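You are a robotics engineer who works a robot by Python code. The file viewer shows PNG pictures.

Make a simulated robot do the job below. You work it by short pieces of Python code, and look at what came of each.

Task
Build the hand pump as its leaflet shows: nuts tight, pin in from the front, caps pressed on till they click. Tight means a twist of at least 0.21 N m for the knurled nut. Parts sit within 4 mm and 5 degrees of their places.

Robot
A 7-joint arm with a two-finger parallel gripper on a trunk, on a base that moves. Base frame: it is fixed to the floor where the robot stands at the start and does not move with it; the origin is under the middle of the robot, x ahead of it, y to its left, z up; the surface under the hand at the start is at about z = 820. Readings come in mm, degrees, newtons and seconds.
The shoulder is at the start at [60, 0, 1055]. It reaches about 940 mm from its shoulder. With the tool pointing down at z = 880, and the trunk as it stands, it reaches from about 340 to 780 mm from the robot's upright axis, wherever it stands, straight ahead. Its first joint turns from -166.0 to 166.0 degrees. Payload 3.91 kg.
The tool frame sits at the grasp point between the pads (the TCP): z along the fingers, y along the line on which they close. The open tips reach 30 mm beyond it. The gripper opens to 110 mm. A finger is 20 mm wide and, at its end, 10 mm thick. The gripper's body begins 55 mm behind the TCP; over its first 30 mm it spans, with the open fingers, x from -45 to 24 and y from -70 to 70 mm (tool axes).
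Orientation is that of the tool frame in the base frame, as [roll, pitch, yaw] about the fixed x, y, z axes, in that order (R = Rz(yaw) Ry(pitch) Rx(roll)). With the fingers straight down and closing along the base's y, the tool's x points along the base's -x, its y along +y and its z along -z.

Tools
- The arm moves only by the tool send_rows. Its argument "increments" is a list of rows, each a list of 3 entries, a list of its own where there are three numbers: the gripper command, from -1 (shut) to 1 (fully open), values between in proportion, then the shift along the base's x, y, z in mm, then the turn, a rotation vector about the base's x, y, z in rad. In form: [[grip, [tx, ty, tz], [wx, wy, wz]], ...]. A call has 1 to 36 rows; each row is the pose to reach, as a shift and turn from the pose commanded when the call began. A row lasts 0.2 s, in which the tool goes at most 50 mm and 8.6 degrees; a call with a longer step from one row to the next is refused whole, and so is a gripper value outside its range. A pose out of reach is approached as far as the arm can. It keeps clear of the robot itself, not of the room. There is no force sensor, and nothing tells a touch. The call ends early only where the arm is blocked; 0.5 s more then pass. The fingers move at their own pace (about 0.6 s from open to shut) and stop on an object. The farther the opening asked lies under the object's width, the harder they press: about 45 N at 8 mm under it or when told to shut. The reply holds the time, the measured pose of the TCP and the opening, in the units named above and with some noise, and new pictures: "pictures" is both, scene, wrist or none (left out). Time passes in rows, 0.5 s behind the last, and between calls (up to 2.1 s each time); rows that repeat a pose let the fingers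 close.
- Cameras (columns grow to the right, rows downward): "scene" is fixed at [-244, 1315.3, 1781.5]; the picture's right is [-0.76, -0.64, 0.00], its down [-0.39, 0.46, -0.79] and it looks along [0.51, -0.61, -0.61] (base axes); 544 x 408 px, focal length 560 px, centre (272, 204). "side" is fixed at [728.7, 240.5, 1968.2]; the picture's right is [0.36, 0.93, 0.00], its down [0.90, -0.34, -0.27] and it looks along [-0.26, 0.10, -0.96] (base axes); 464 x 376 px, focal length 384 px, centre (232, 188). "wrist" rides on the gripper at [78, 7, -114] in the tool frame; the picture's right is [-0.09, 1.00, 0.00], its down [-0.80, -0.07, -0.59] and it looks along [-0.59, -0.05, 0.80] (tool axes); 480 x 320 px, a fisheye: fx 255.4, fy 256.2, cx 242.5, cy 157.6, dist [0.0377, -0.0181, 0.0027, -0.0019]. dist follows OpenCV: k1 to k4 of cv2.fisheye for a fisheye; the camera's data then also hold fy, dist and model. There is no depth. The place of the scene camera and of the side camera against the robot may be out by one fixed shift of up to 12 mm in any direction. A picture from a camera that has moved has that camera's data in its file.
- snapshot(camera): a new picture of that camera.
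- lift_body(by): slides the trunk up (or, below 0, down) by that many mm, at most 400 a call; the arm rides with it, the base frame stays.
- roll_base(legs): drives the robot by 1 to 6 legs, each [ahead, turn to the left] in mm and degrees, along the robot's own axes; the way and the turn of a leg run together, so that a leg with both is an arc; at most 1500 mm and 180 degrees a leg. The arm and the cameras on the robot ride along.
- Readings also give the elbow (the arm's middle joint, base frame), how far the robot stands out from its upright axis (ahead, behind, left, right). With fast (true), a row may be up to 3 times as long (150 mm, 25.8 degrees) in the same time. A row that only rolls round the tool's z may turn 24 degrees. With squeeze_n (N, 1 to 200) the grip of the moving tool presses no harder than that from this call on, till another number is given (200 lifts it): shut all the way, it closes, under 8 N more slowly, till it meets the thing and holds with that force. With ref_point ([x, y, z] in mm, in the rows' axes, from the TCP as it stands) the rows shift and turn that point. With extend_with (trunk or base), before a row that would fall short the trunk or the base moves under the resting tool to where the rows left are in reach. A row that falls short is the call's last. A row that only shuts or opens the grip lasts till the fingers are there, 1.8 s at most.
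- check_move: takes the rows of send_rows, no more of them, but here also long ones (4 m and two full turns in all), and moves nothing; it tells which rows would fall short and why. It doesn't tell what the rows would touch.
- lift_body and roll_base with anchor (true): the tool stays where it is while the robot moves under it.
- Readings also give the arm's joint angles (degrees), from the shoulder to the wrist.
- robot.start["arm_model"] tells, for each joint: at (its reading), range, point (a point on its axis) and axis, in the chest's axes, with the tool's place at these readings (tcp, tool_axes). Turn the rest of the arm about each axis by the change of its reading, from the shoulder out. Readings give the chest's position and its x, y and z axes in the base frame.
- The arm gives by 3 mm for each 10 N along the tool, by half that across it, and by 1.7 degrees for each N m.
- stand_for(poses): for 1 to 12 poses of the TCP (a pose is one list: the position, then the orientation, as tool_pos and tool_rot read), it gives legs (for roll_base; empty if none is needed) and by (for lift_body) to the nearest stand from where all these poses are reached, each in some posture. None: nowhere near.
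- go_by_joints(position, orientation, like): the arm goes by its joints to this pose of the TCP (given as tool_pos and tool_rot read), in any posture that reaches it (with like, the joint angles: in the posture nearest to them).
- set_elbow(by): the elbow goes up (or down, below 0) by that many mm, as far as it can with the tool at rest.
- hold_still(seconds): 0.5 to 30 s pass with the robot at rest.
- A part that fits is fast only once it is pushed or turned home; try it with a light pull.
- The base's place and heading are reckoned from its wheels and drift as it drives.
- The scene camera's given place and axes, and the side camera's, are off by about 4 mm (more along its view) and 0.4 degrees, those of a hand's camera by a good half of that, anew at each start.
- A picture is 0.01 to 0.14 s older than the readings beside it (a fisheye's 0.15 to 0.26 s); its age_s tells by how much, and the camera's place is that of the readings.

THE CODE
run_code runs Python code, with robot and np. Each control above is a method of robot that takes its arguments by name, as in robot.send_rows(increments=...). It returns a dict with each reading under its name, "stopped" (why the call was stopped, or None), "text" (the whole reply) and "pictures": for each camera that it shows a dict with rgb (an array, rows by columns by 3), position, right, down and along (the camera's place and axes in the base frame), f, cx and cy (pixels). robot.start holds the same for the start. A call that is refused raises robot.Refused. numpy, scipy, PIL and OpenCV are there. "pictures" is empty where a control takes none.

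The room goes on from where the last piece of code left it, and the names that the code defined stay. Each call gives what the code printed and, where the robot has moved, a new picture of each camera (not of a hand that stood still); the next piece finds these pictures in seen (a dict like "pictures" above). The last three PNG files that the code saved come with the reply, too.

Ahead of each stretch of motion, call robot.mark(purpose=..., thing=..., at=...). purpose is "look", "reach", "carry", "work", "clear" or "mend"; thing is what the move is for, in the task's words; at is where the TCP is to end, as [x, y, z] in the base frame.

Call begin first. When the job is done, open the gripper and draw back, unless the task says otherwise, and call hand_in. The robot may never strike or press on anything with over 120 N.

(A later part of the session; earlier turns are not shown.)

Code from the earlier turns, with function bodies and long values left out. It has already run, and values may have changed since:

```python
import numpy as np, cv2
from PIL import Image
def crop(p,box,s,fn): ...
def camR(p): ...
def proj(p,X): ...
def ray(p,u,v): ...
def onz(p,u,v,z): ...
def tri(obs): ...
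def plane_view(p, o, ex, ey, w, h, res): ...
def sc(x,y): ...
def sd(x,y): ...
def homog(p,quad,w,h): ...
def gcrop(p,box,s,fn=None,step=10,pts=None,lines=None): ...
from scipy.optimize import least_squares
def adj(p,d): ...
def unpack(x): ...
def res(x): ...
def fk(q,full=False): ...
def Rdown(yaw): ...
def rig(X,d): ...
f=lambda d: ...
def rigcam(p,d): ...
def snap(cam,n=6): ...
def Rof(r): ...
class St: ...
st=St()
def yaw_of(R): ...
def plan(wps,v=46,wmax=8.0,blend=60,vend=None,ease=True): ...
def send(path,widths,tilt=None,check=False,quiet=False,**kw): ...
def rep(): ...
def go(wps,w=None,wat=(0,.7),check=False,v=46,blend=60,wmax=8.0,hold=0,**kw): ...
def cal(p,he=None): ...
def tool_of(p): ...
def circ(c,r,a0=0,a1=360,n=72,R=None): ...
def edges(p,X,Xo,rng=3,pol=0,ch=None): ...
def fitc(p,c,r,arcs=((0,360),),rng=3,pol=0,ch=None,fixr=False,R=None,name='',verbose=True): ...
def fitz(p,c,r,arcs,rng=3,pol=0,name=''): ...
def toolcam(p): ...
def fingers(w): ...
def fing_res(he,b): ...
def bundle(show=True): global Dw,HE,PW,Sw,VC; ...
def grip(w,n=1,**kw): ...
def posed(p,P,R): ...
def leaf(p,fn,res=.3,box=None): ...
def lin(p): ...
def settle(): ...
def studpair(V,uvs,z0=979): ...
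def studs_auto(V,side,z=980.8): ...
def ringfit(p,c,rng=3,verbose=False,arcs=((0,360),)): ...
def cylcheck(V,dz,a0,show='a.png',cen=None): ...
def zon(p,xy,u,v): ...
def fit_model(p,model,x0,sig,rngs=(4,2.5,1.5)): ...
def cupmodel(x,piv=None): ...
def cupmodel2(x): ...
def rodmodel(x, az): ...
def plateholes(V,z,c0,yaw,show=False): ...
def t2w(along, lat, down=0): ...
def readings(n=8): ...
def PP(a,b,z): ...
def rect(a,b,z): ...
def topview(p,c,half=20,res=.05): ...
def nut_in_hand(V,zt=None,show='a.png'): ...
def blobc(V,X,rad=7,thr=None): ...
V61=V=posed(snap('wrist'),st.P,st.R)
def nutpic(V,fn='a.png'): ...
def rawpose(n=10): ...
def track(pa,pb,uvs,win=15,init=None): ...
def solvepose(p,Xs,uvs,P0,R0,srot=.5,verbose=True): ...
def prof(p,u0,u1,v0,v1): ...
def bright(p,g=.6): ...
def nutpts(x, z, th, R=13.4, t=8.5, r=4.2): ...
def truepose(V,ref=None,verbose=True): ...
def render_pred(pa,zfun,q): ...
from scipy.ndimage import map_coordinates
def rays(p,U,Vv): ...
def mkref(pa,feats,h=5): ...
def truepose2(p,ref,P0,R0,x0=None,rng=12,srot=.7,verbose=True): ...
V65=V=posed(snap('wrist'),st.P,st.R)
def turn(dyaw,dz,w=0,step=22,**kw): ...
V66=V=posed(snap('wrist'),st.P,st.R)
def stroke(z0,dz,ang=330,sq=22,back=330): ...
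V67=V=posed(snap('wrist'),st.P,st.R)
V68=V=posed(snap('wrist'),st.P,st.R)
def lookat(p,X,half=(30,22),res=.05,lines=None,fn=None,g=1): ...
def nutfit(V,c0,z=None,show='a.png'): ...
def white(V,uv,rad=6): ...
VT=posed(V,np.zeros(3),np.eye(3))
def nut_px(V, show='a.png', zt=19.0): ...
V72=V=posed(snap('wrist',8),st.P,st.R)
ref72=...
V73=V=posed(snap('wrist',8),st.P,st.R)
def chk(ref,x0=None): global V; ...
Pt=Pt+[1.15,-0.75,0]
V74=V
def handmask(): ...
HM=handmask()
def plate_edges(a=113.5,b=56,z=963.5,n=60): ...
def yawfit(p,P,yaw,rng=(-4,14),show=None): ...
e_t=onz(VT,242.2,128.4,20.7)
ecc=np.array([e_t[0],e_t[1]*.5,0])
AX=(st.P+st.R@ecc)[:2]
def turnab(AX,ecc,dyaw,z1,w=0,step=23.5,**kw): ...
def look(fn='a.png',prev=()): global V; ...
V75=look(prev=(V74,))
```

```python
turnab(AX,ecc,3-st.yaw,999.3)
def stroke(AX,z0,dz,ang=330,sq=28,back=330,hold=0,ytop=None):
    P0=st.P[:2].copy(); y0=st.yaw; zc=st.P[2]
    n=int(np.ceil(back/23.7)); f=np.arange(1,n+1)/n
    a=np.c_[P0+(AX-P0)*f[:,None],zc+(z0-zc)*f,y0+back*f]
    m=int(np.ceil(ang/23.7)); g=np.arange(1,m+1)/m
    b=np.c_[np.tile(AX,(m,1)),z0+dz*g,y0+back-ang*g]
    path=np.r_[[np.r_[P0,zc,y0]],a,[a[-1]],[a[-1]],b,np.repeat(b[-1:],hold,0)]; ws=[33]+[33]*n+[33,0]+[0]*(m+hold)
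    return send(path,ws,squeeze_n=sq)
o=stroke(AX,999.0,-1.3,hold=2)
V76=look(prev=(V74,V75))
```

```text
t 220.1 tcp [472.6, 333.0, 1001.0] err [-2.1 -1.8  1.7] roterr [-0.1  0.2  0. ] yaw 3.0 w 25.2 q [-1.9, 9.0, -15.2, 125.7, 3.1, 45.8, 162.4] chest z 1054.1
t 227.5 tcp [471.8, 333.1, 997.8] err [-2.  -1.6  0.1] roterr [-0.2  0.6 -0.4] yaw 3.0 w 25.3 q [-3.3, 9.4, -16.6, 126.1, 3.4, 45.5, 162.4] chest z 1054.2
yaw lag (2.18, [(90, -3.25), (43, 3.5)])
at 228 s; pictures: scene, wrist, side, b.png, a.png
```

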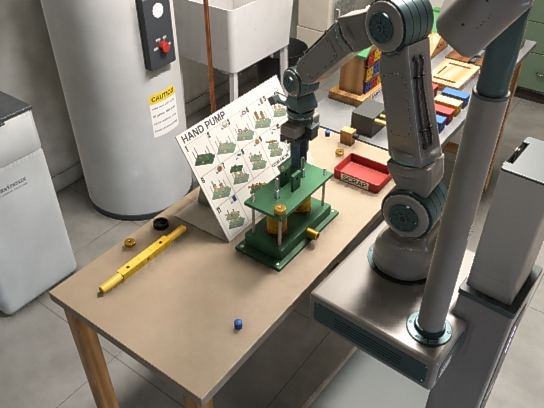

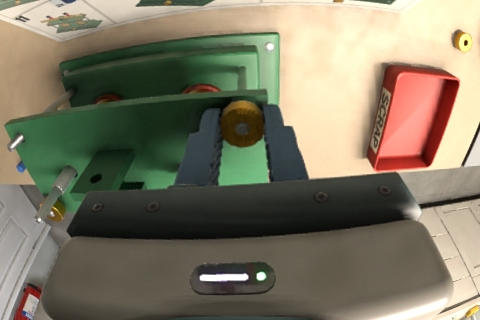

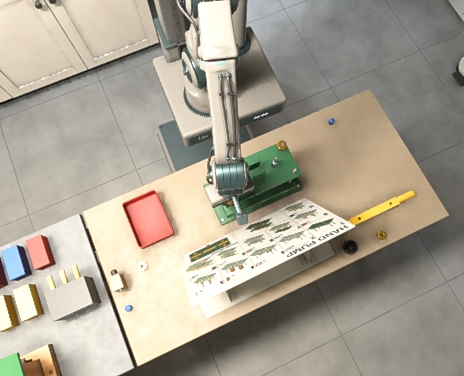

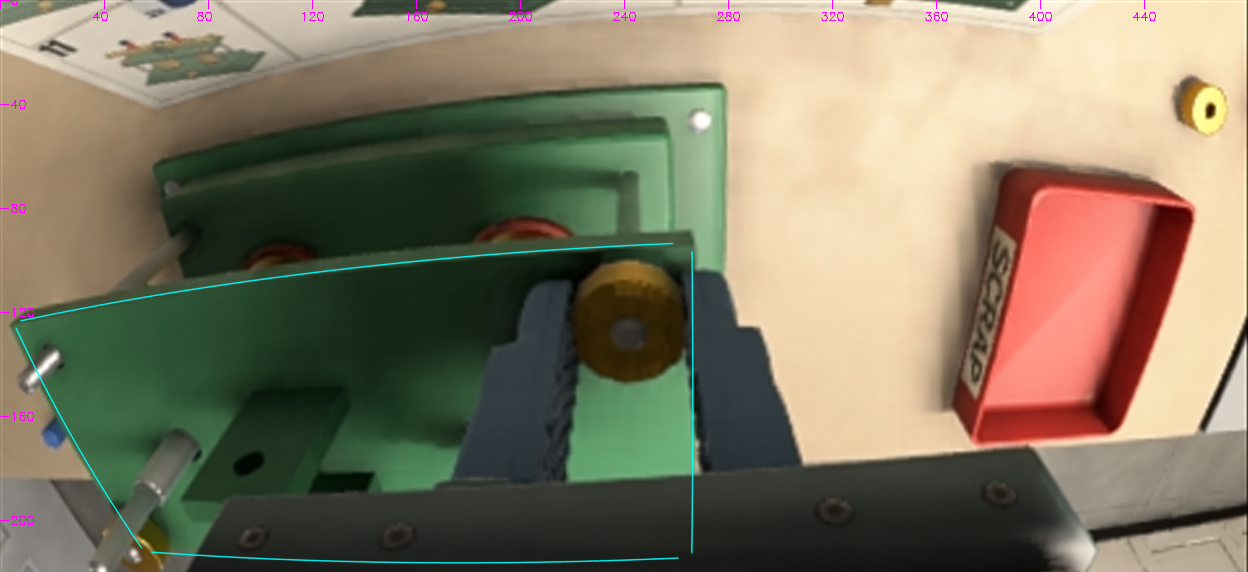

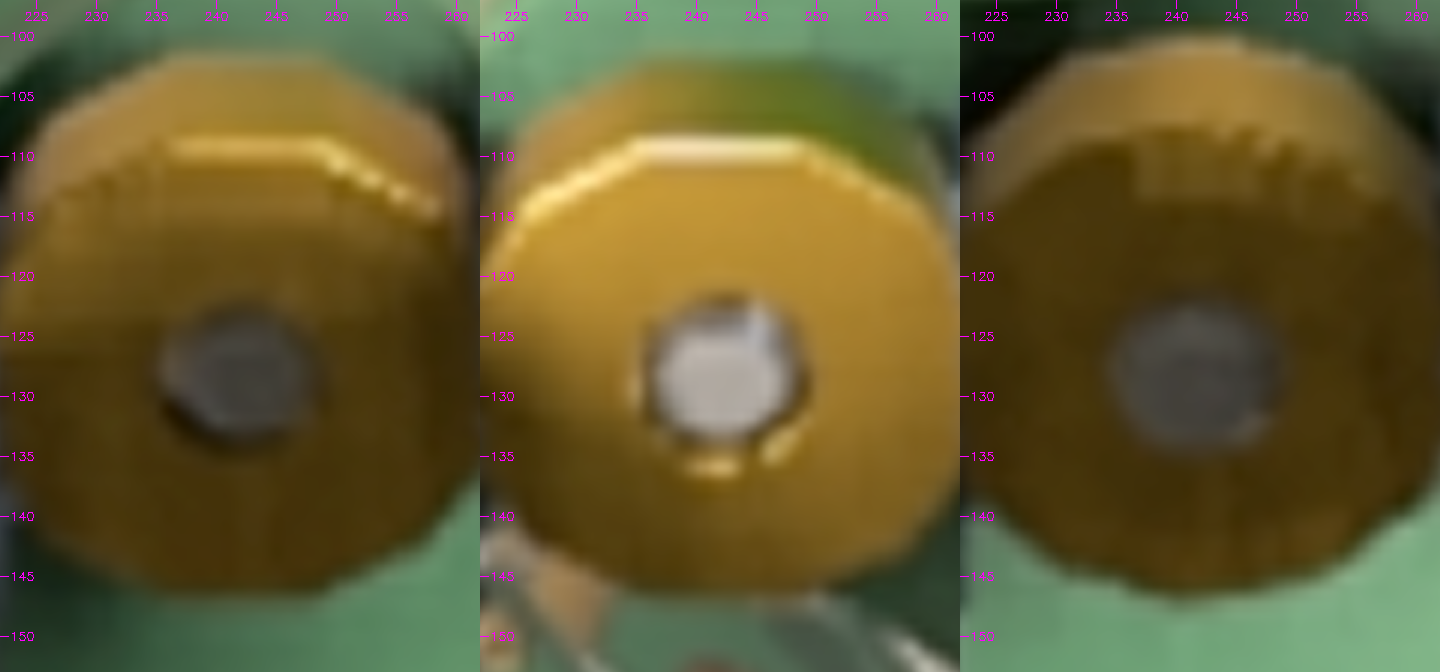

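```python
def enh(p,box=(222,97,262,153),s=12):
    im=gcrop(p,box,s,None,step=0).astype(float); c=im[int(im.shape[0]*.3):int(im.shape[0]*.8),int(im.shape[1]*.15):int(im.shape[1]*.85)]
    lo=c.min((0,1)); hi=np.percentile(c,99.5,axis=(0,1)); im=np.clip((im-lo)/(hi-lo)*220+15,0,255).astype(np.uint8).copy()
    for y in range(100,155,5): j=int((y-box[1])*s); cv2.line(im,(0,j),(8,j),(255,0,255),1); cv2.putText(im,str(y),(10,j+4),0,.4,(255,0,255),1)
    return im
V76=posed(snap('wrist',20),st.P,st.R)
Image.fromarray(np.hstack([enh(p) for p in (V74,V76,V65)])).save('a.png')
def studblob(p):
    a=p['rgb'].astype(float); s=a[...,2]/(a[...,0]+5)
    col=s[118:142,240:245].mean(1); return np.c_[np.arange(118,142),col.round(2),a[118:142,240:245].mean((1,2)).round(0)]
print(np.c_[studblob(V74),studblob(V75)[:,1:],studblob(V76)[:,1:],studblob(V65)[:,1:]])
rawpose()
print(snap('wrist',1).get('age_s'))
```

```text
[[118.     0.13  50.     0.19 109.     0.08  31.     0.12  47.  ]
 [119.     0.12  48.     0.2  108.     0.11  32.     0.15  51.  ]
 [120.     0.15  48.     0.22 109.     0.13  31.     0.15  52.  ]
 [121.     0.18  47.     0.25  99.     0.19  30.     0.15  54.  ]
 [122.     0.22  41.     0.31  80.     0.38  32.     0.19  58.  ]
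 [123.     0.32  35.     0.58  90.     0.62  44.     0.24  59.  ]
 [124.     0.51  37.     0.78 104.     0.74  53.     0.19  42.  ]
 [125.     0.68  43.     0.87 135.     0.77  56.     0.22  29.  ]
 [126.     0.73  47.     0.88 162.     0.78  53.     0.57  42.  ]
 [127.     0.74  42.     0.87 160.     0.76  47.     0.81  76.  ]
 [128.     0.74  42.     0.86 153.     0.76  46.     0.82  78.  ]
 [129.     0.74  43.     0.86 152.     0.77  47.     0.81  70.  ]
 [130.     0.75  44.     0.87 152.     0.78  47.     0.8   65.  ]
 [131.     0.75  44.     0.87 152.     0.77  46.     0.79  64.  ]
 [132.     0.72  45.     0.84 145.     0.74  46.     0.79  65.  ]
 [133.     0.48  28.     0.67  98.     0.69  46.     0.77  66.  ]
 [134.     0.18  21.     0.38  73.     0.51  41.     0.63  51.  ]
 [135.     0.1   24.     0.28  86.     0.27  33.     0.31  33.  ]
 [136.     0.14  31.     0.33 110.     0.13  30.     0.08  29.  ]
 [137.     0.11  31.     0.14  67.     0.07  29.     0.24  54.  ]
 [138.     0.09  31.     0.09  55.     0.08  29.     0.16  51.  ]
 [139.     0.09  31.     0.13  54.     0.09  30.     0.14  51.  ]
 [140.     0.1   31.     0.15  54.     0.09  31.     0.16  53.  ]
 [141.     0.09  30.     0.15  52.     0.08  31.     0.15  54.  ]]
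reading tcp [471.16 332.17 997.68] err [-2.59 -2.55 -0.02] rot [-0.18  0.5  -0.42] sd [0. 0. 0.]
0.244
at 228 s; pictures: a.png
```

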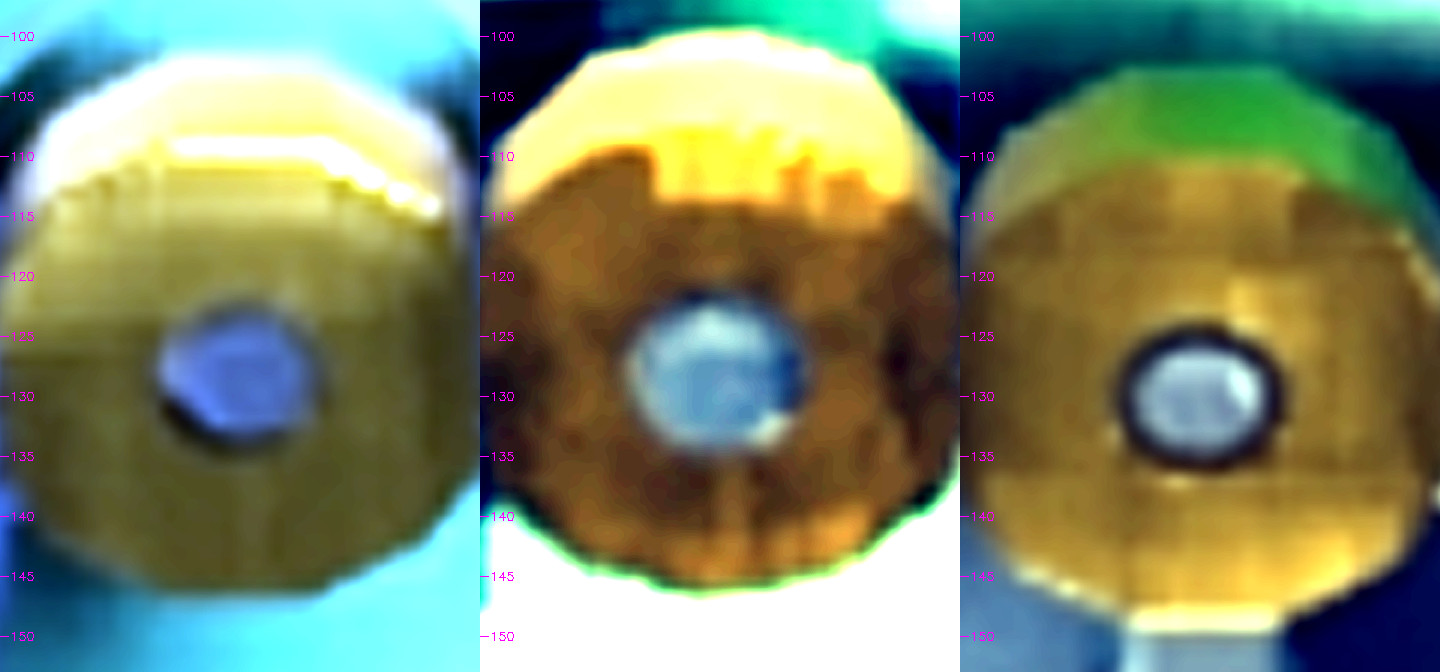

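```python
def nutphase(V,zt=20.0):
    # flats of the nut against the pads, degrees counter-clockwise seen from above
    q=posed(V,np.zeros(3)+[0,0,1000],Rdown(0)); im=cv2.GaussianBlur(q['rgb'].astype(np.float32),(0,0),.6); best=[]
    def outline(cx,cy,ph,z,a0,a1):
        A=np.radians(np.arange(a0,a1+.1,2.)); d=(np.degrees(A)-ph+15)%30-15; r=13.4/np.cos(np.radians(d)); nn=A-np.radians(d)
        return np.c_[cx+r*np.cos(A),cy+r*np.sin(A),np.full(len(A),z)],np.c_[np.cos(nn),np.sin(nn),0*A]
    E=[]
    for z,a0,a1 in ((1000-zt,122,238),(1000-zt-9.5,-58,58)):
        A=np.radians(np.arange(a0,a1+.1,2.)); rr=np.arange(10.5,17,.05); R_=[]
        for a in A:
            U=proj(q,np.c_[rr*np.cos(a),rr*np.sin(a),np.full(len(rr),z)]); pr=np.stack([map_coordinates(im[...,k],[U[:,1],U[:,0]],order=1) for k in range(3)],1)
            pr=np.log(pr+12); g=np.linalg.norm(np.gradient(cv2.GaussianBlur(pr,(1,0),0,sigmaY=4) if False else pr,axis=0),axis=1); g=np.convolve(g,np.hanning(15),'same'); w=np.clip(g-.7*g.max(),0,None); R_.append((w*rr).sum()/w.sum())
        R_=np.array(R_); M=np.c_[np.ones(len(A)),np.cos(A),np.sin(A),np.cos(12*A),np.sin(12*A)]
        s=least_squares(lambda x:M@x-R_,[13.6,0,0,0,0],loss='cauchy',f_scale=.12).x
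        E.append((round((np.degrees(np.arctan2(s[4],s[3]))/12+30)%30-15,1),round(np.hypot(s[3],s[4]),2)))
    return E
for nm,p in (('V61',V61),('V65',V65),('V66',V66),('V67',V67),('V68',V68),('V73',V73),('V74',V74),('V75',V75),('V76',V76)): print(nm,nutphase(p))
```

```text
V61 [(np.float64(5.2), np.float64(0.29)), (np.float64(5.7), np.float64(0.21))]
V65 [(np.float64(-7.4), np.float64(0.25)), (np.float64(-2.6), np.float64(0.08))]
V66 [(np.float64(-5.8), np.float64(0.18)), (np.float64(-4.5), np.float64(0.15))]
V67 [(np.float64(-10.0), np.float64(0.25)), (np.float64(-5.9), np.float64(0.16))]
V68 [(np.float64(-8.9), np.float64(0.04)), (np.float64(-4.0), np.float64(0.13))]
V73 [(np.float64(-1.5), np.float64(0.1)), (np.float64(0.6), np.float64(0.16))]
V74 [(np.float64(-5.4), np.float64(0.17)), (np.float64(-7.4), np.float64(0.26))]
V75 [(np.float64(-8.7), np.float64(0.09)), (np.float64(-6.0), np.float64(0.16))]
V76 [(np.float64(7.5), np.float64(0.15)), (np.float64(9.5), np.float64(0.18))]
at 228 s; pictures: none, as the robot has not moved
```

```python
def rewind(AX,back,z0,sq=28):
    P0=st.P[:2].copy(); y0=st.yaw; zc=st.P[2]
    n=int(np.ceil(back/23.7)); f=np.arange(1,n+1)/n
    a=np.c_[P0+(AX-P0)*f[:,None],zc+(z0-zc)*f,y0+back*f]
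    return send(np.r_[[np.r_[P0,zc,y0]],a,[a[-1]]],[32]+[32]*n+[0],squeeze_n=sq)
def turn(ang,z1,hold=2,step=23.7):
    n=int(np.ceil(ang/step)); f=np.r_[np.arange(1,n+1)/n,np.ones(hold)]
    return send(np.c_[np.tile(st.P[:2],(len(f),1)),st.P[2]+(z1-st.P[2])*f,st.yaw-ang*f],[0]*len(f))
AX=np.array([474.3,335.0])
rewind(AX,308.5,997.6)
Va=posed(snap('wrist',10),st.P,st.R); print(nutphase(Va))
turn(310,996.3)
V77=V=posed(snap('wrist',16),st.P,st.R); print(nutphase(V))
Image.fromarray(np.hstack([enh(p) for p in (V76,Va,V77)])).save('a.png')
print(np.c_[studblob(V76),studblob(Va)[:,1:],studblob(V77)[:,1:]][2:21])
```

```text
t 231.9 tcp [472.9, 332.2, 997.9] err [-1.4 -2.8  0.3] roterr [ 0.1  0.6 -0.3] yaw 311.5 w 25.3 q [31.7, 9.9, 21.2, 125.8, -4.9, 45.7, -138.2] chest z 1054.0
[(np.float64(-4.6), np.float64(0.15)), (np.float64(-5.5), np.float64(0.27))]
t 235.2 tcp [473.1, 332.3, 996.6] err [-1.2 -2.7  0.3] roterr [ 0.1  0.3 -0.1] yaw 1.5 w 25.3 q [-3.8, 9.6, -17.5, 126.1, 4.1, 45.1, 162.7] chest z 1054.0
[(np.float64(-10.1), np.float64(0.09)), (np.float64(-8.0), np.float64(0.17))]
[[120.     0.13  31.     0.18  89.     0.08  29.  ]
 [121.     0.19  30.     0.19  87.     0.09  29.  ]
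 [122.     0.38  32.     0.22  84.     0.11  28.  ]
 [123.     0.62  44.     0.29  79.     0.16  27.  ]
 [124.     0.74  53.     0.58 117.     0.31  28.  ]
 [125.     0.77  56.     0.75 140.     0.59  39.  ]
 [126.     0.78  53.     0.81 135.     0.76  57.  ]
 [127.     0.76  47.     0.82 111.     0.82  75.  ]
 [128.     0.76  46.     0.84 113.     0.83  78.  ]
 [129.     0.77  47.     0.85 121.     0.79  64.  ]
 [130.     0.78  47.     0.86 120.     0.76  51.  ]
 [131.     0.77  46.     0.86 111.     0.73  43.  ]
 [132.     0.74  46.     0.85 106.     0.74  43.  ]
 [133.     0.69  46.     0.86 106.     0.75  43.  ]
 [134.     0.51  41.     0.85 106.     0.75  44.  ]
 [135.     0.27  33.     0.8  105.     0.75  45.  ]
 [136.     0.13  30.     0.69 103.     0.7   44.  ]
 [137.     0.07  29.     0.54  96.     0.57  42.  ]
 [138.     0.08  29.     0.27  57.     0.35  34.  ]]
at 235 s; pictures: scene, wrist, side, a.png
```

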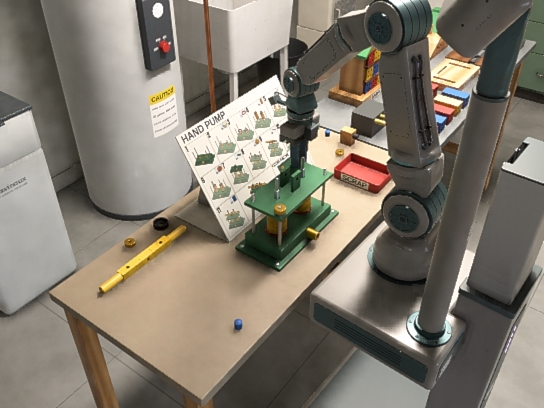

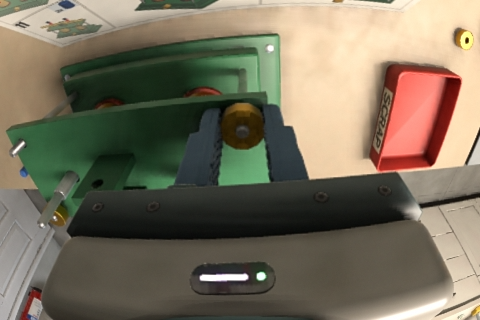

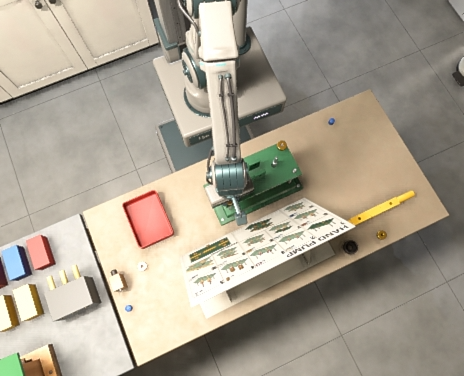

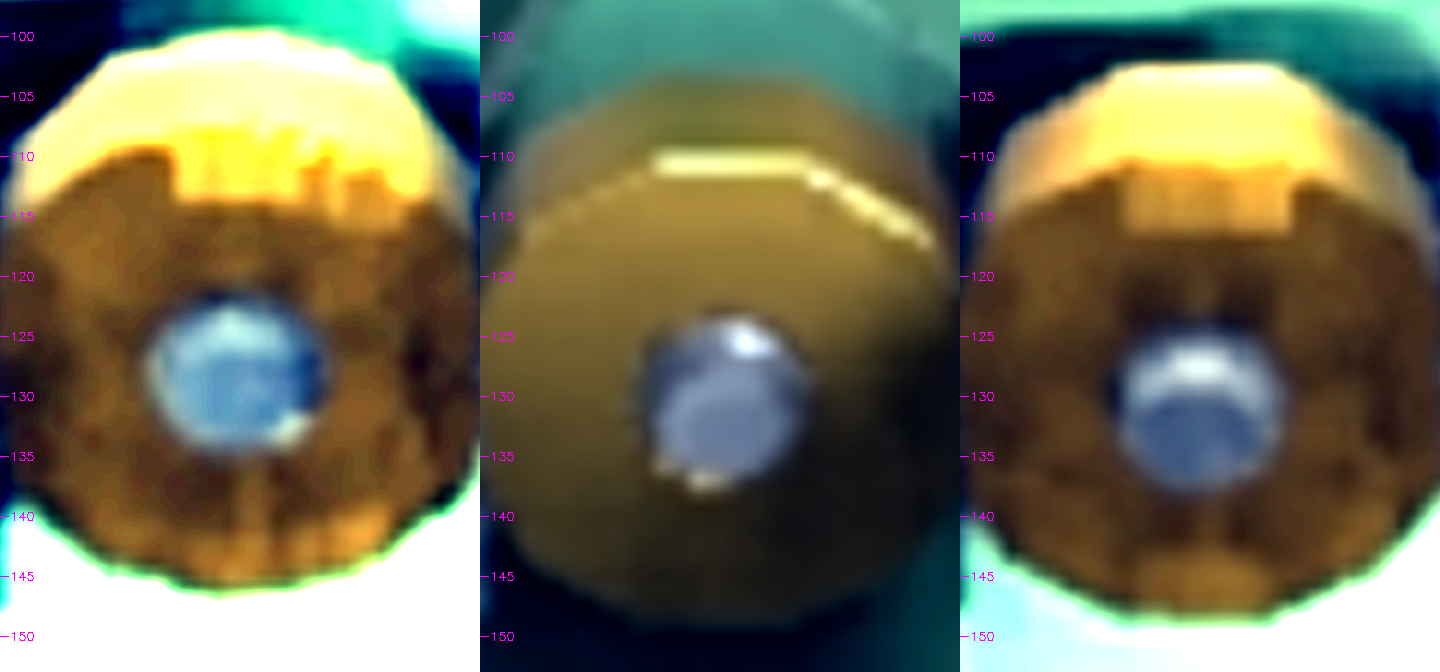

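```python
rewind(AX,180,996.3)
Va=posed(snap('wrist',10),st.P,st.R); print(nutphase(Va))
turn(180,995.6)
V78=V=posed(snap('wrist',16),st.P,st.R); print(nutphase(V))
Image.fromarray(np.hstack([enh(p) for p in (V77,Va,V78)])).save('a.png')
ref77=mkref(V77,[((271,48),830.7),((66,79),830.7),((465,40),833),((22,149),980.8),((98,184),997),((457,80),850),((376,170),850),((60,45),830),((265,92),955),((8,127),955),((131,153),963)])
x=truepose2(V,ref77,st.P,st.R,srot=3)
```

```text
t 238.6 tcp [474.3, 332.3, 995.7] err [ 0.  -2.7 -0.6] roterr [ 0.  -0.3 -0.3] yaw 181.5 w 25.3 q [18.8, 9.1, 7.2, 126.4, -1.6, 44.2, -11.3] chest z 1054.4
[(np.float64(-7.8), np.float64(0.15)), (np.float64(1.0), np.float64(0.12))]
t 240.7 tcp [470.8, 331.5, 995.6] err [-3.5 -3.5  0. ] roterr [-0.1  0.5  0.6] yaw 1.5 w 25.3 q [-2.1, 9.6, -15.4, 126.2, 3.3, 45.0, 162.9] chest z 1054.4
[(np.float64(-6.7), np.float64(0.17)), (np.float64(-5.7), np.float64(0.27))]
true-cmd [-2.53 -0.6  -0.38] rot [-0.06 -0.11  0.4 ] true [471.77 334.4  995.22] res [0.4 0.2 0.1 1.  0.1 0.1 0.2 0.1 0.9 0.3 1.1]
at 241 s; pictures: scene, wrist, side, a.png
```

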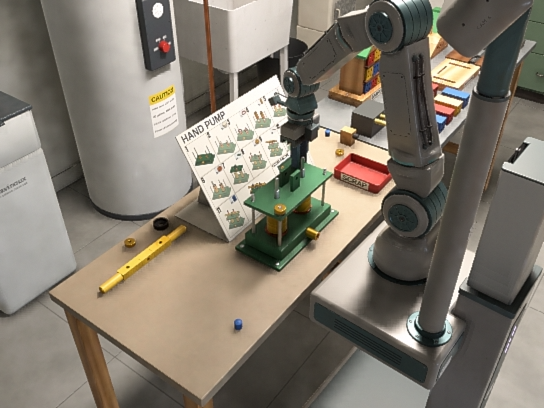

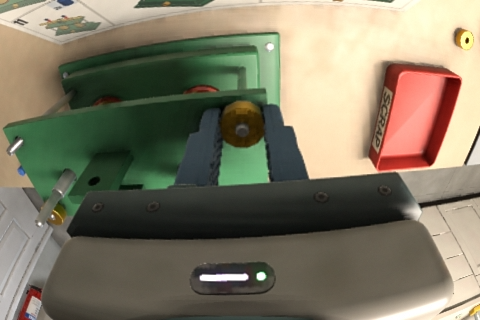

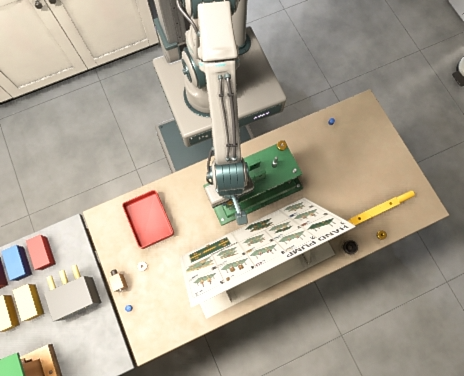

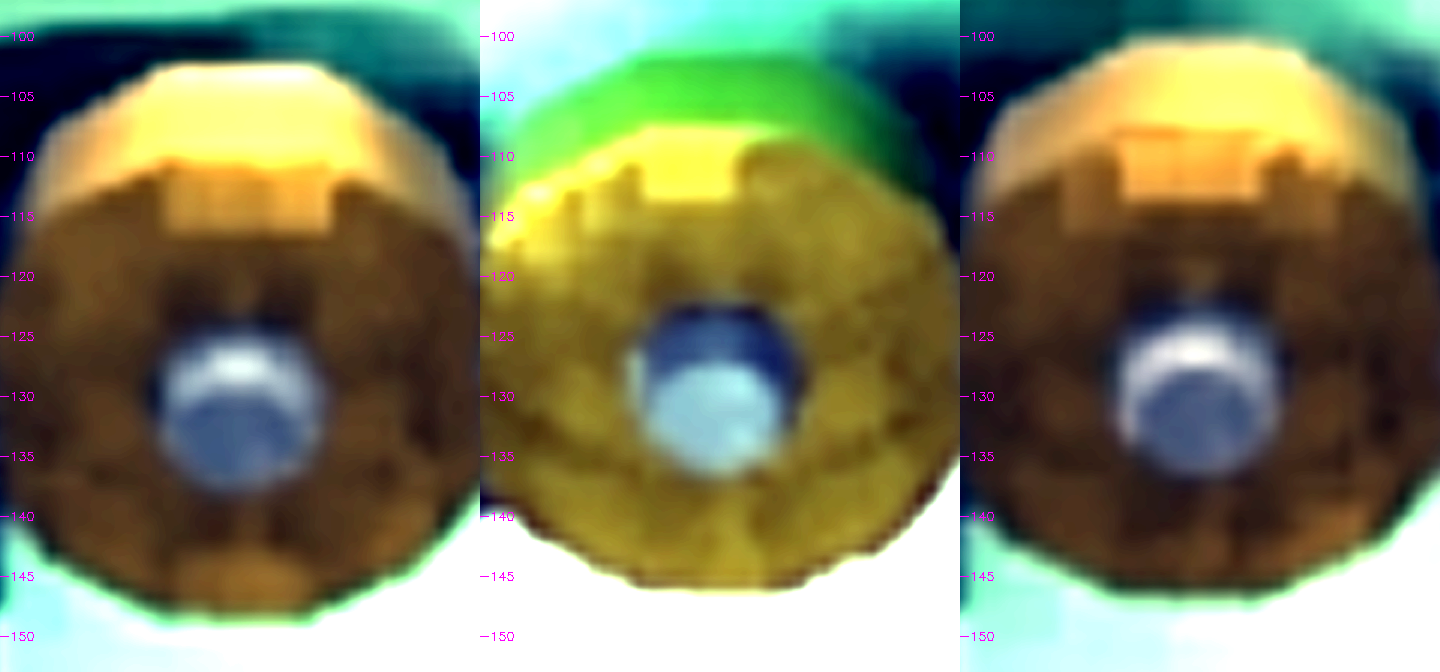

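```python
send(np.array([[473.2,334.7,995.6,-1.0],[472.2,334.5,995.5,-3.5],[472.2,334.5,995.5,-5.5],[472.2,334.5,995.5,-5.5],[472.2,334.5,995.5,-5.5]]),[0]*5)
V79=V=posed(snap('wrist',16),st.P,st.R); print(nutphase(V))
Image.fromarray(np.hstack([enh(p) for p in (V77,V78,V79)])).save('a.png')
x=truepose2(V,ref77,st.P,st.R,srot=3)
```

```text
t 241.8 tcp [470.8, 331.6, 995.7] err [-1.4 -2.9  0.2] roterr [-0.1  0.5  0.8] yaw -5.5 w 25.3 q [-2.8, 9.5, -16.3, 126.4, 3.6, 45.0, 169.3] chest z 1055.0
[(np.float64(-6.1), np.float64(0.17)), (np.float64(-4.6), np.float64(0.15))]
true-cmd [-0.67  0.61 -0.27] rot [-0.14 -0.37 -1.43] true [471.53 335.11 995.23] res [0.1 0.2 0.1 2.6 0.2 0.  1.  0.6 0.1]
at 242 s; pictures: scene, wrist, side, a.png
```

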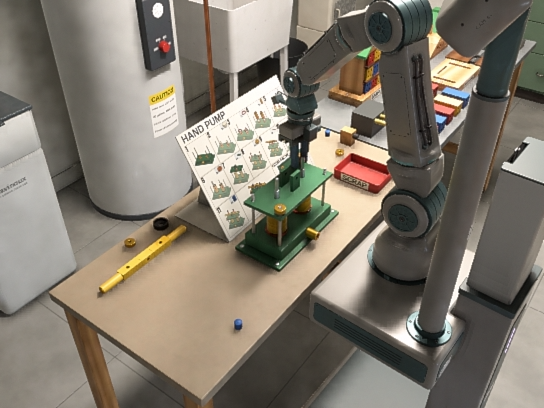

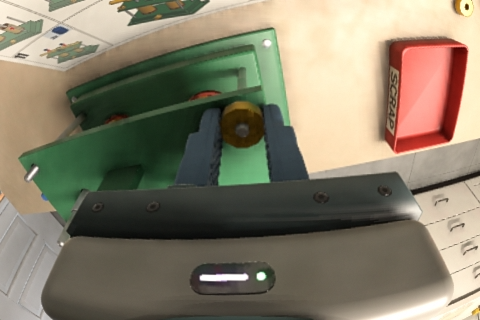

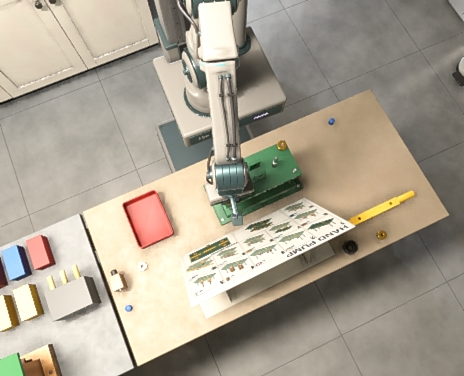

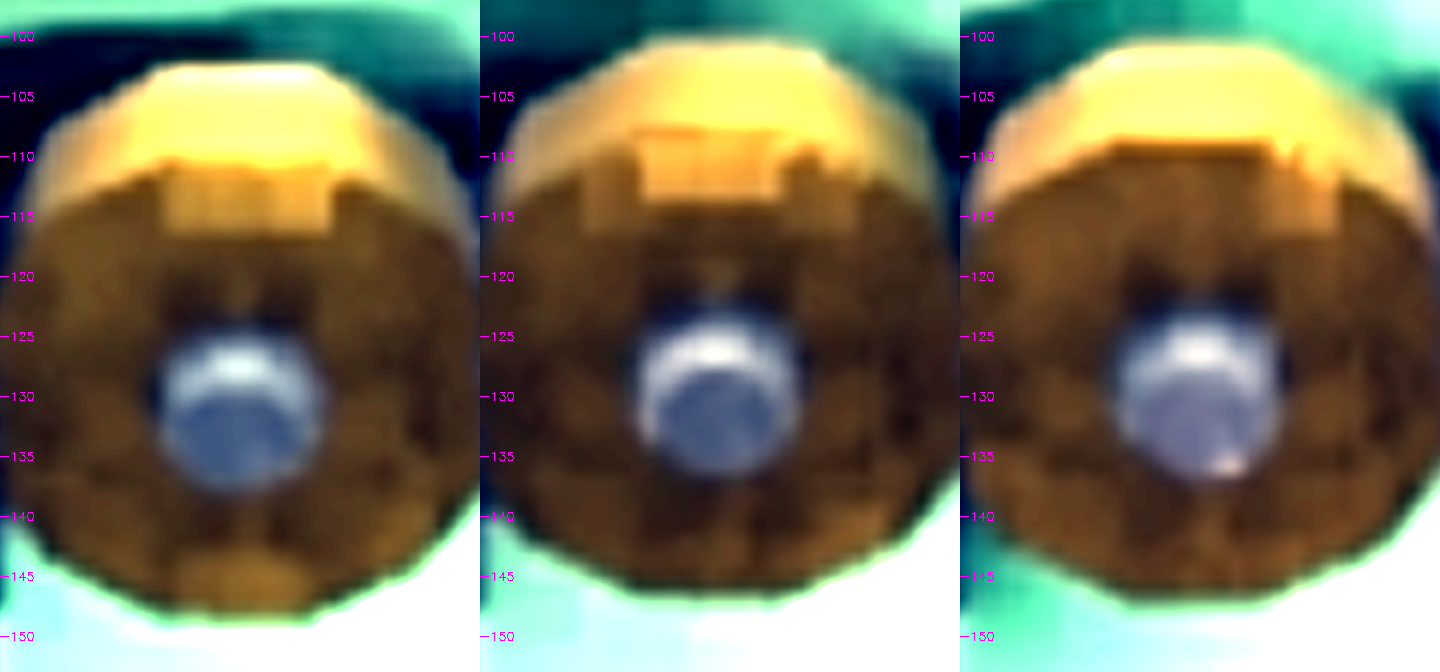

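```python
FE=lambda V:None
robot.mark(purpose='clear',thing='nut',at=[472,334.5,1050])
grip(36,n=2)
V80=V=posed(snap('wrist',16),st.P,st.R)
ref80=mkref(V80,[((268,43),830.7),((75,98),830.7),((463,8),833),((33,170),980.8),((465,48),850),((392,150),850),((390,42),850),((66,68),830),((262,87),955),((22,158),955),((152,175),963),((190,32),850)])
x=truepose2(V79,ref80,st.P,st.R,srot=3); print('twist N m',round(x[5]/1.7,2)); print(nutphase(V80))
x=truepose2(V77,ref80,np.array([474.3,335,996.3]),Rdown(1.5),srot=3)
Image.fromarray(np.hstack([enh(p) for p in (V79,V80)])).save('a.png')
```

```text
t 242.6 tcp [471.1, 331.3, 995.7] err [-1.1 -3.2  0.2] roterr [ 0.   0.4 -0.3] yaw -5.5 w 36.4 q [-2.9, 9.6, -16.5, 126.3, 3.7, 45.0, 170.3] chest z 1054.9
true-cmd [-0.29  0.02  0.19] rot [ 0.08 -0.07  1.23] true [471.91 334.52 995.69] res [0.2 0.1 0.  0.3 0.1 0.1 0.1 0.1 0.2 0.1 2.  1. ]
twist N m 0.72
[(np.float64(-6.2), np.float64(0.14)), (np.float64(-1.5), np.float64(0.19))]
true-cmd [ 0.89 -0.58  0.89] rot [0.24 0.45 2.66] true [475.19 334.42 997.19] res [0.1 0.2 0.  2.  0.3 0.9 0.3 0.1 1.7 0.6 0.3 1.2]
at 248 s; pictures: scene, wrist, side, a.png
```

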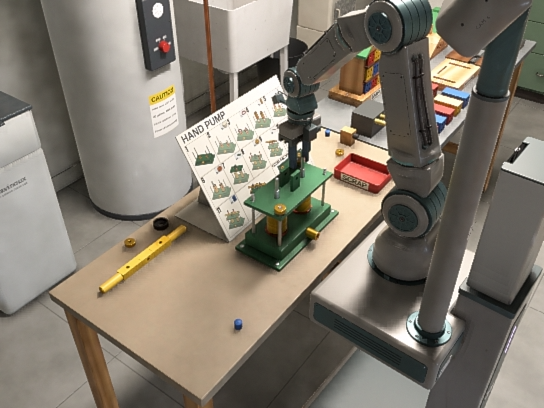

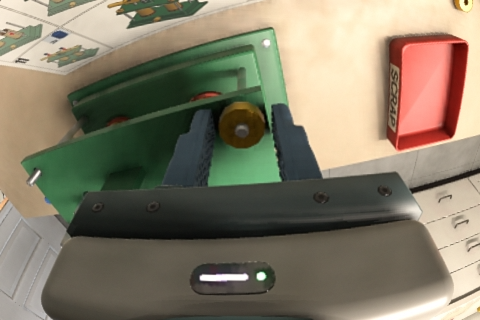

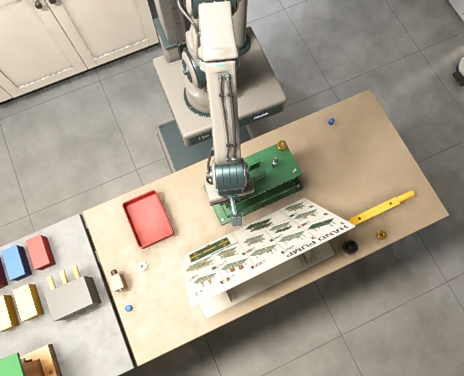

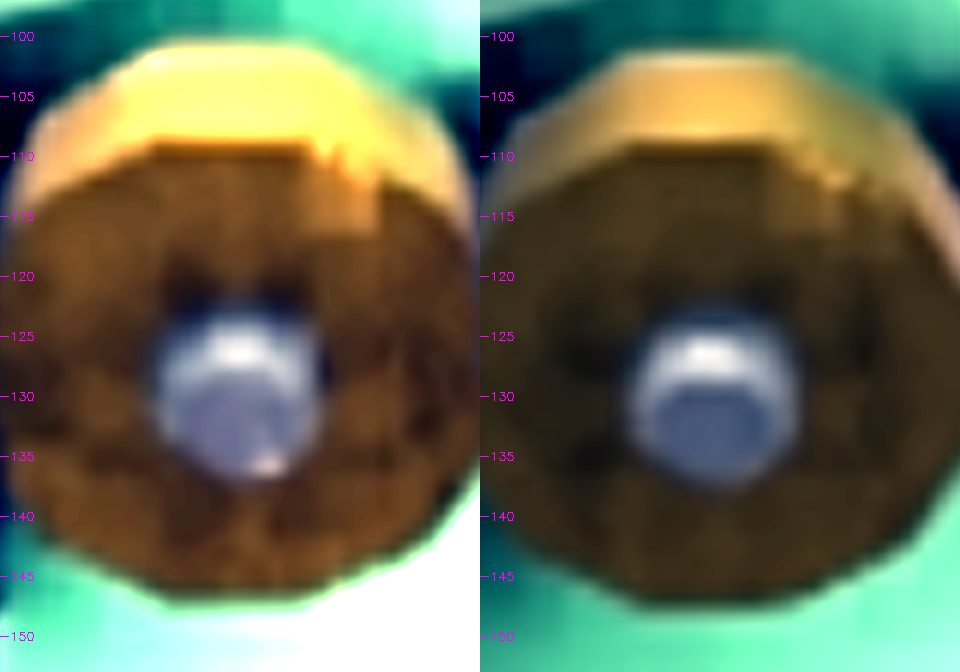

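```python
for uv in ((465,48),(390,42),(392,150),(450,141)): print(uv,onz(V80,*uv,850).round(0))
print('nut4',onz(V80,466,7,834).round(1),onz(posed(V76,np.array([473.75,334.72,997.7]),Rdown(5.2)),465.3,42,834).round(1))
D=snap('side',10); S=snap('scene',10)
im=plane_view(D,np.array([430,180,845.]),np.array([1.,0,0]),np.array([0,-1.,0]),260,280,.3).copy()
for xx in range(440,690,20): cv2.putText(im,str(xx),(int((xx-430)/.3)-12,12),0,.4,(255,0,255),1); cv2.line(im,(int((xx-430)/.3),14),(int((xx-430)/.3),22),(255,0,255))
for yy in range(-80,180,20): cv2.putText(im,str(yy),(12,int((180-yy)/.3)+4),0,.4,(255,0,255),1); cv2.line(im,(0,int((180-yy)/.3)),(8,int((180-yy)/.3)),(255,0,255))
Image.fromarray(im).save('a.png')
```

```text
(465, 48) [475.  52. 850.]
(390, 42) [482. 171. 850.]
(392, 150) [334. 151. 850.]
(450, 141) [332.  43. 850.]
nut4 [526.7  39.  834. ] [535.8  40.  834. ]
at 257 s; pictures: a.png
```

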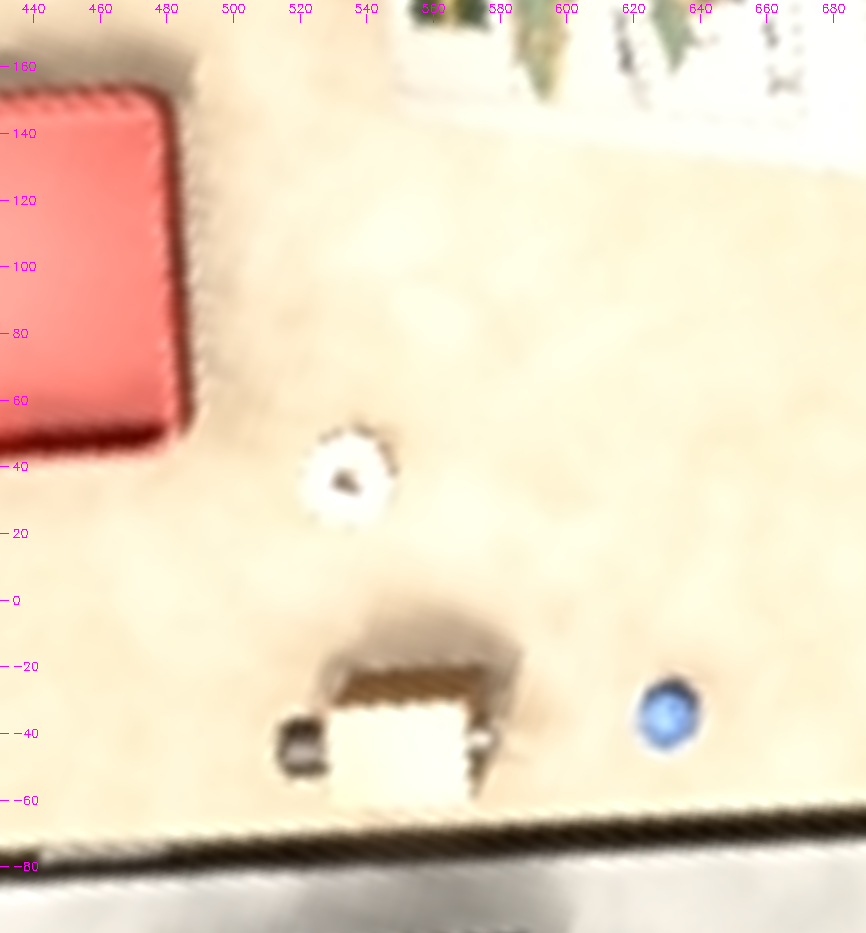

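```python
robot.mark(purpose='reach',thing='nut',at=[532,36,853])
wps=[((472,333,1040),8),((505,170,1010),62),((532,36,950),108),((532,36,900),120)]
o=go(wps,w=38,wat=(.3,1),hold=3,wmax=8.4)
V81=V=posed(snap('wrist',8),st.P,st.R)
NH=14.0
c3,flat=nutfit(V,(532,36))
gcrop(V,(0,0,480,320),2.5,'b.png',step=40)
```

```text
t 261.5 tcp [531.3, 35.4, 898.1] err [-0.7 -0.6 -1.9] roterr [-0.6 -0.2 -0.3] yaw 120.0 w 37.7 q [41.7, 41.3, -0.3, 91.6, 0.1, 46.6, 18.7] chest z 1054.7
hole c [531.14  36.04 833.9 ] r 4.21 n 73 med 0.14
R 12.79 off [-0.12  0.05] amp 0.25 flat normal mod 30 26.7
at 262 s; pictures: scene, wrist, side, a.png, b.png
```

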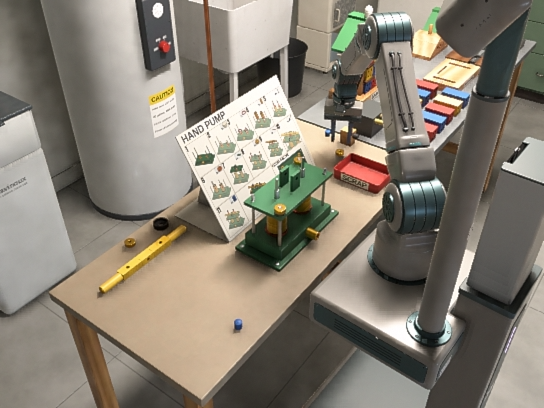

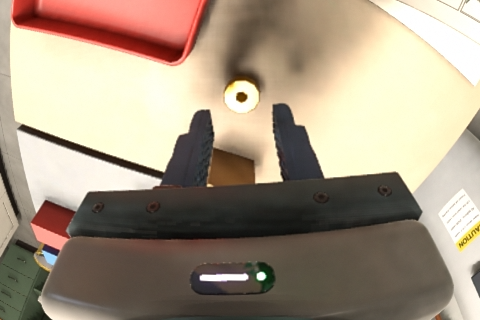

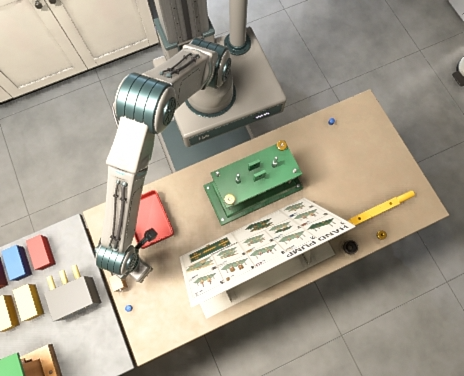

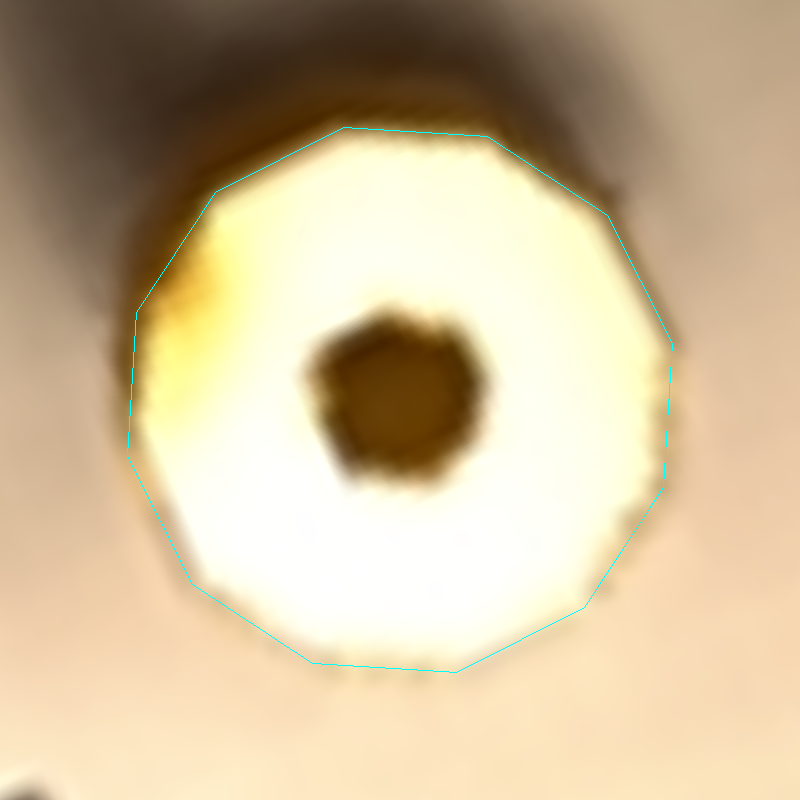

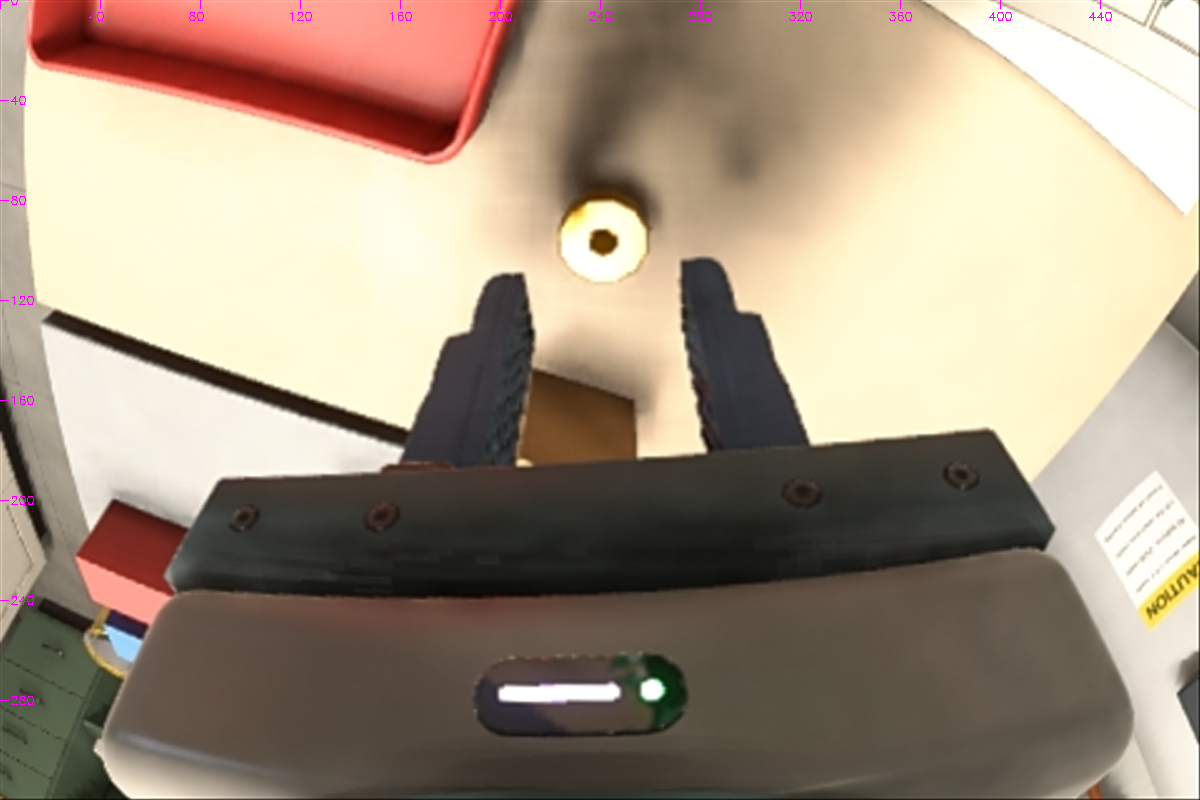

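```python
P=onz(V81,*proj(V81,c3),833)[:2]; print(P)
go([((*P,853.5),146.7)],w=36,wat=(0,1),v=18,hold=3)
V82=V=posed(snap('wrist',8),st.P,st.R)
t1,t2=nut_px(V,zt=20.7); h,r=fitc(V,t2w(*t1),4.15,rng=3); print(st.R.T@(h-st.P))
```

```text
[531.36  35.54]
t 263.2 tcp [529.2, 33.8, 853.4] err [-2.2 -1.7 -0.1] roterr [-0.2 -0.1 -0.2] yaw 146.7 w 35.7 q [46.2, 45.9, 5.8, 92.0, -6.1, 42.2, -3.6] chest z 1054.7
far edge [-1.12  1.11 20.7 ] near bottom edge [-0.65  1.16 30.2 ]
 c [532.71  35.92 832.8 ] r 4.19 n 73 med 0.14
[-0.91  1.06 20.7 ]
at 263 s; pictures: scene, wrist, side, a.png
```

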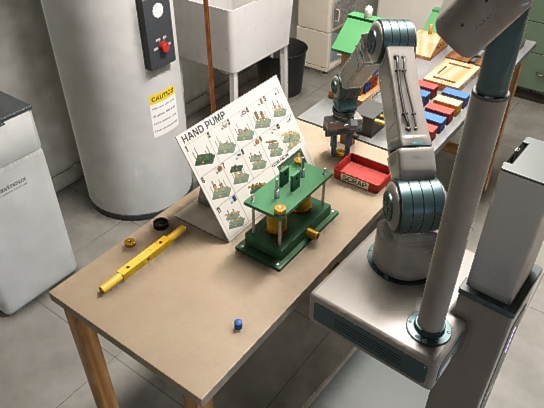

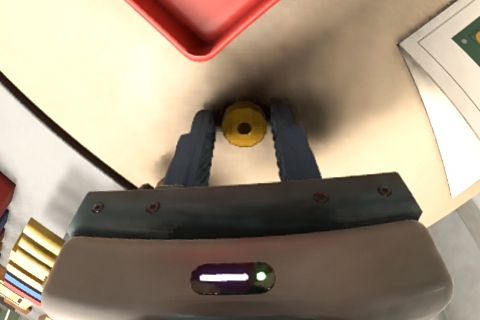

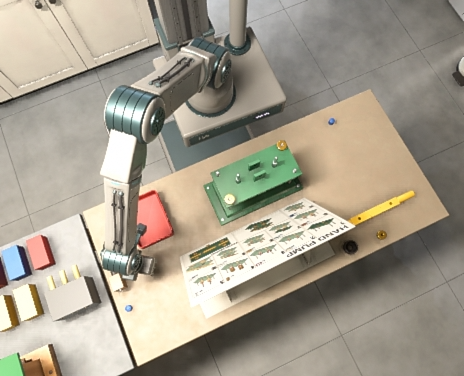

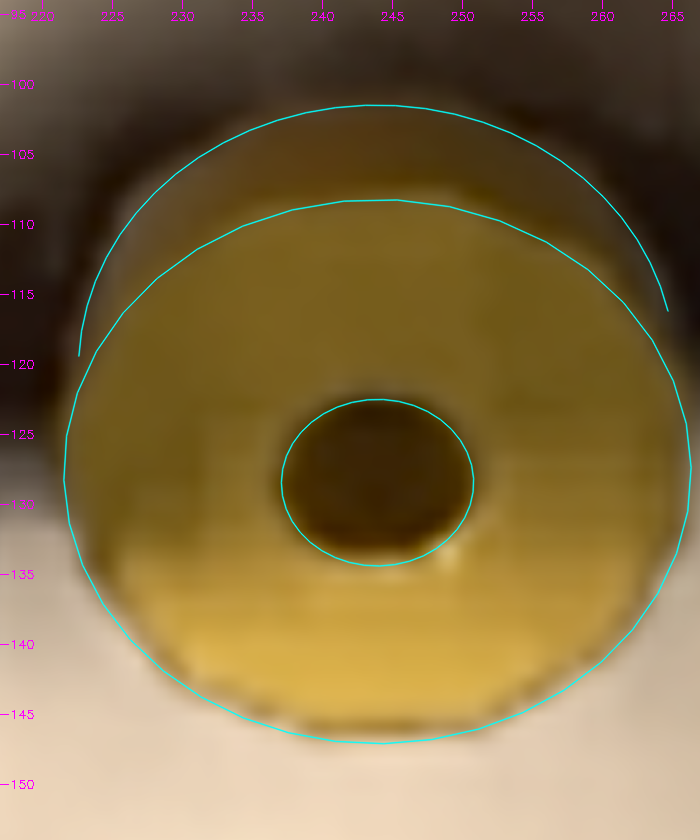

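```python
Pn=t2w(-0.7,1.06,0)
send(np.array([[*Pn[:2],853.5,146.7]]*2),[33,0],squeeze_n=35)
FR=np.array([392.8,330.6,980.8]); yw=236.7
robot.mark(purpose='carry',thing='nut',at=[*FR[:2],1000])
wps=[((528,42,940),156),((450,215,1060),205),((395,322,1062),234),((*FR[:2],1050),yw)]
o=go(wps,hold=3,wmax=8.3)
V83=V=posed(snap('wrist',8),st.P,st.R)
t1,t2=nut_px(V,zt=20.3,show=None)
c=proj(V,FR)
gcrop(V,(c[0]-14,c[1]-18,c[0]+14,c[1]+12),28,'a.png',step=2)
gcrop(V,(0,0,480,200),2.8,'b.png',step=40,pts=[PP(98,40,980.8),PP(98,-40,980.8),PP(-98,-40,980.8),PP(-98,40,980.8),PP(55,0,1020.5),PP(-55,0,1020.5)])
```

```text
t 264.4 tcp [531.1, 32.9, 853.0] err [-1.4 -3.1 -0.5] roterr [-0.1 -0.2 -0.3] yaw 146.7 w 25.6 q [46.0, 46.1, 5.7, 91.8, -6.1, 42.3, -3.5] chest z 1054.7
t 268.1 tcp [393.1, 327.3, 1049.1] err [ 0.3 -3.3 -0.9] roterr [ 0.3  0.3 -0.4] yaw 236.7 w 25.4 q [47.8, -7.9, 28.9, 134.1, 5.1, 53.2, -78.2] chest z 1054.9
far edge [-0.32  0.05 20.3 ] near bottom edge [-0.19 -0.05 29.8 ]
at 268 s; pictures: scene, wrist, side, a.png, b.png
```

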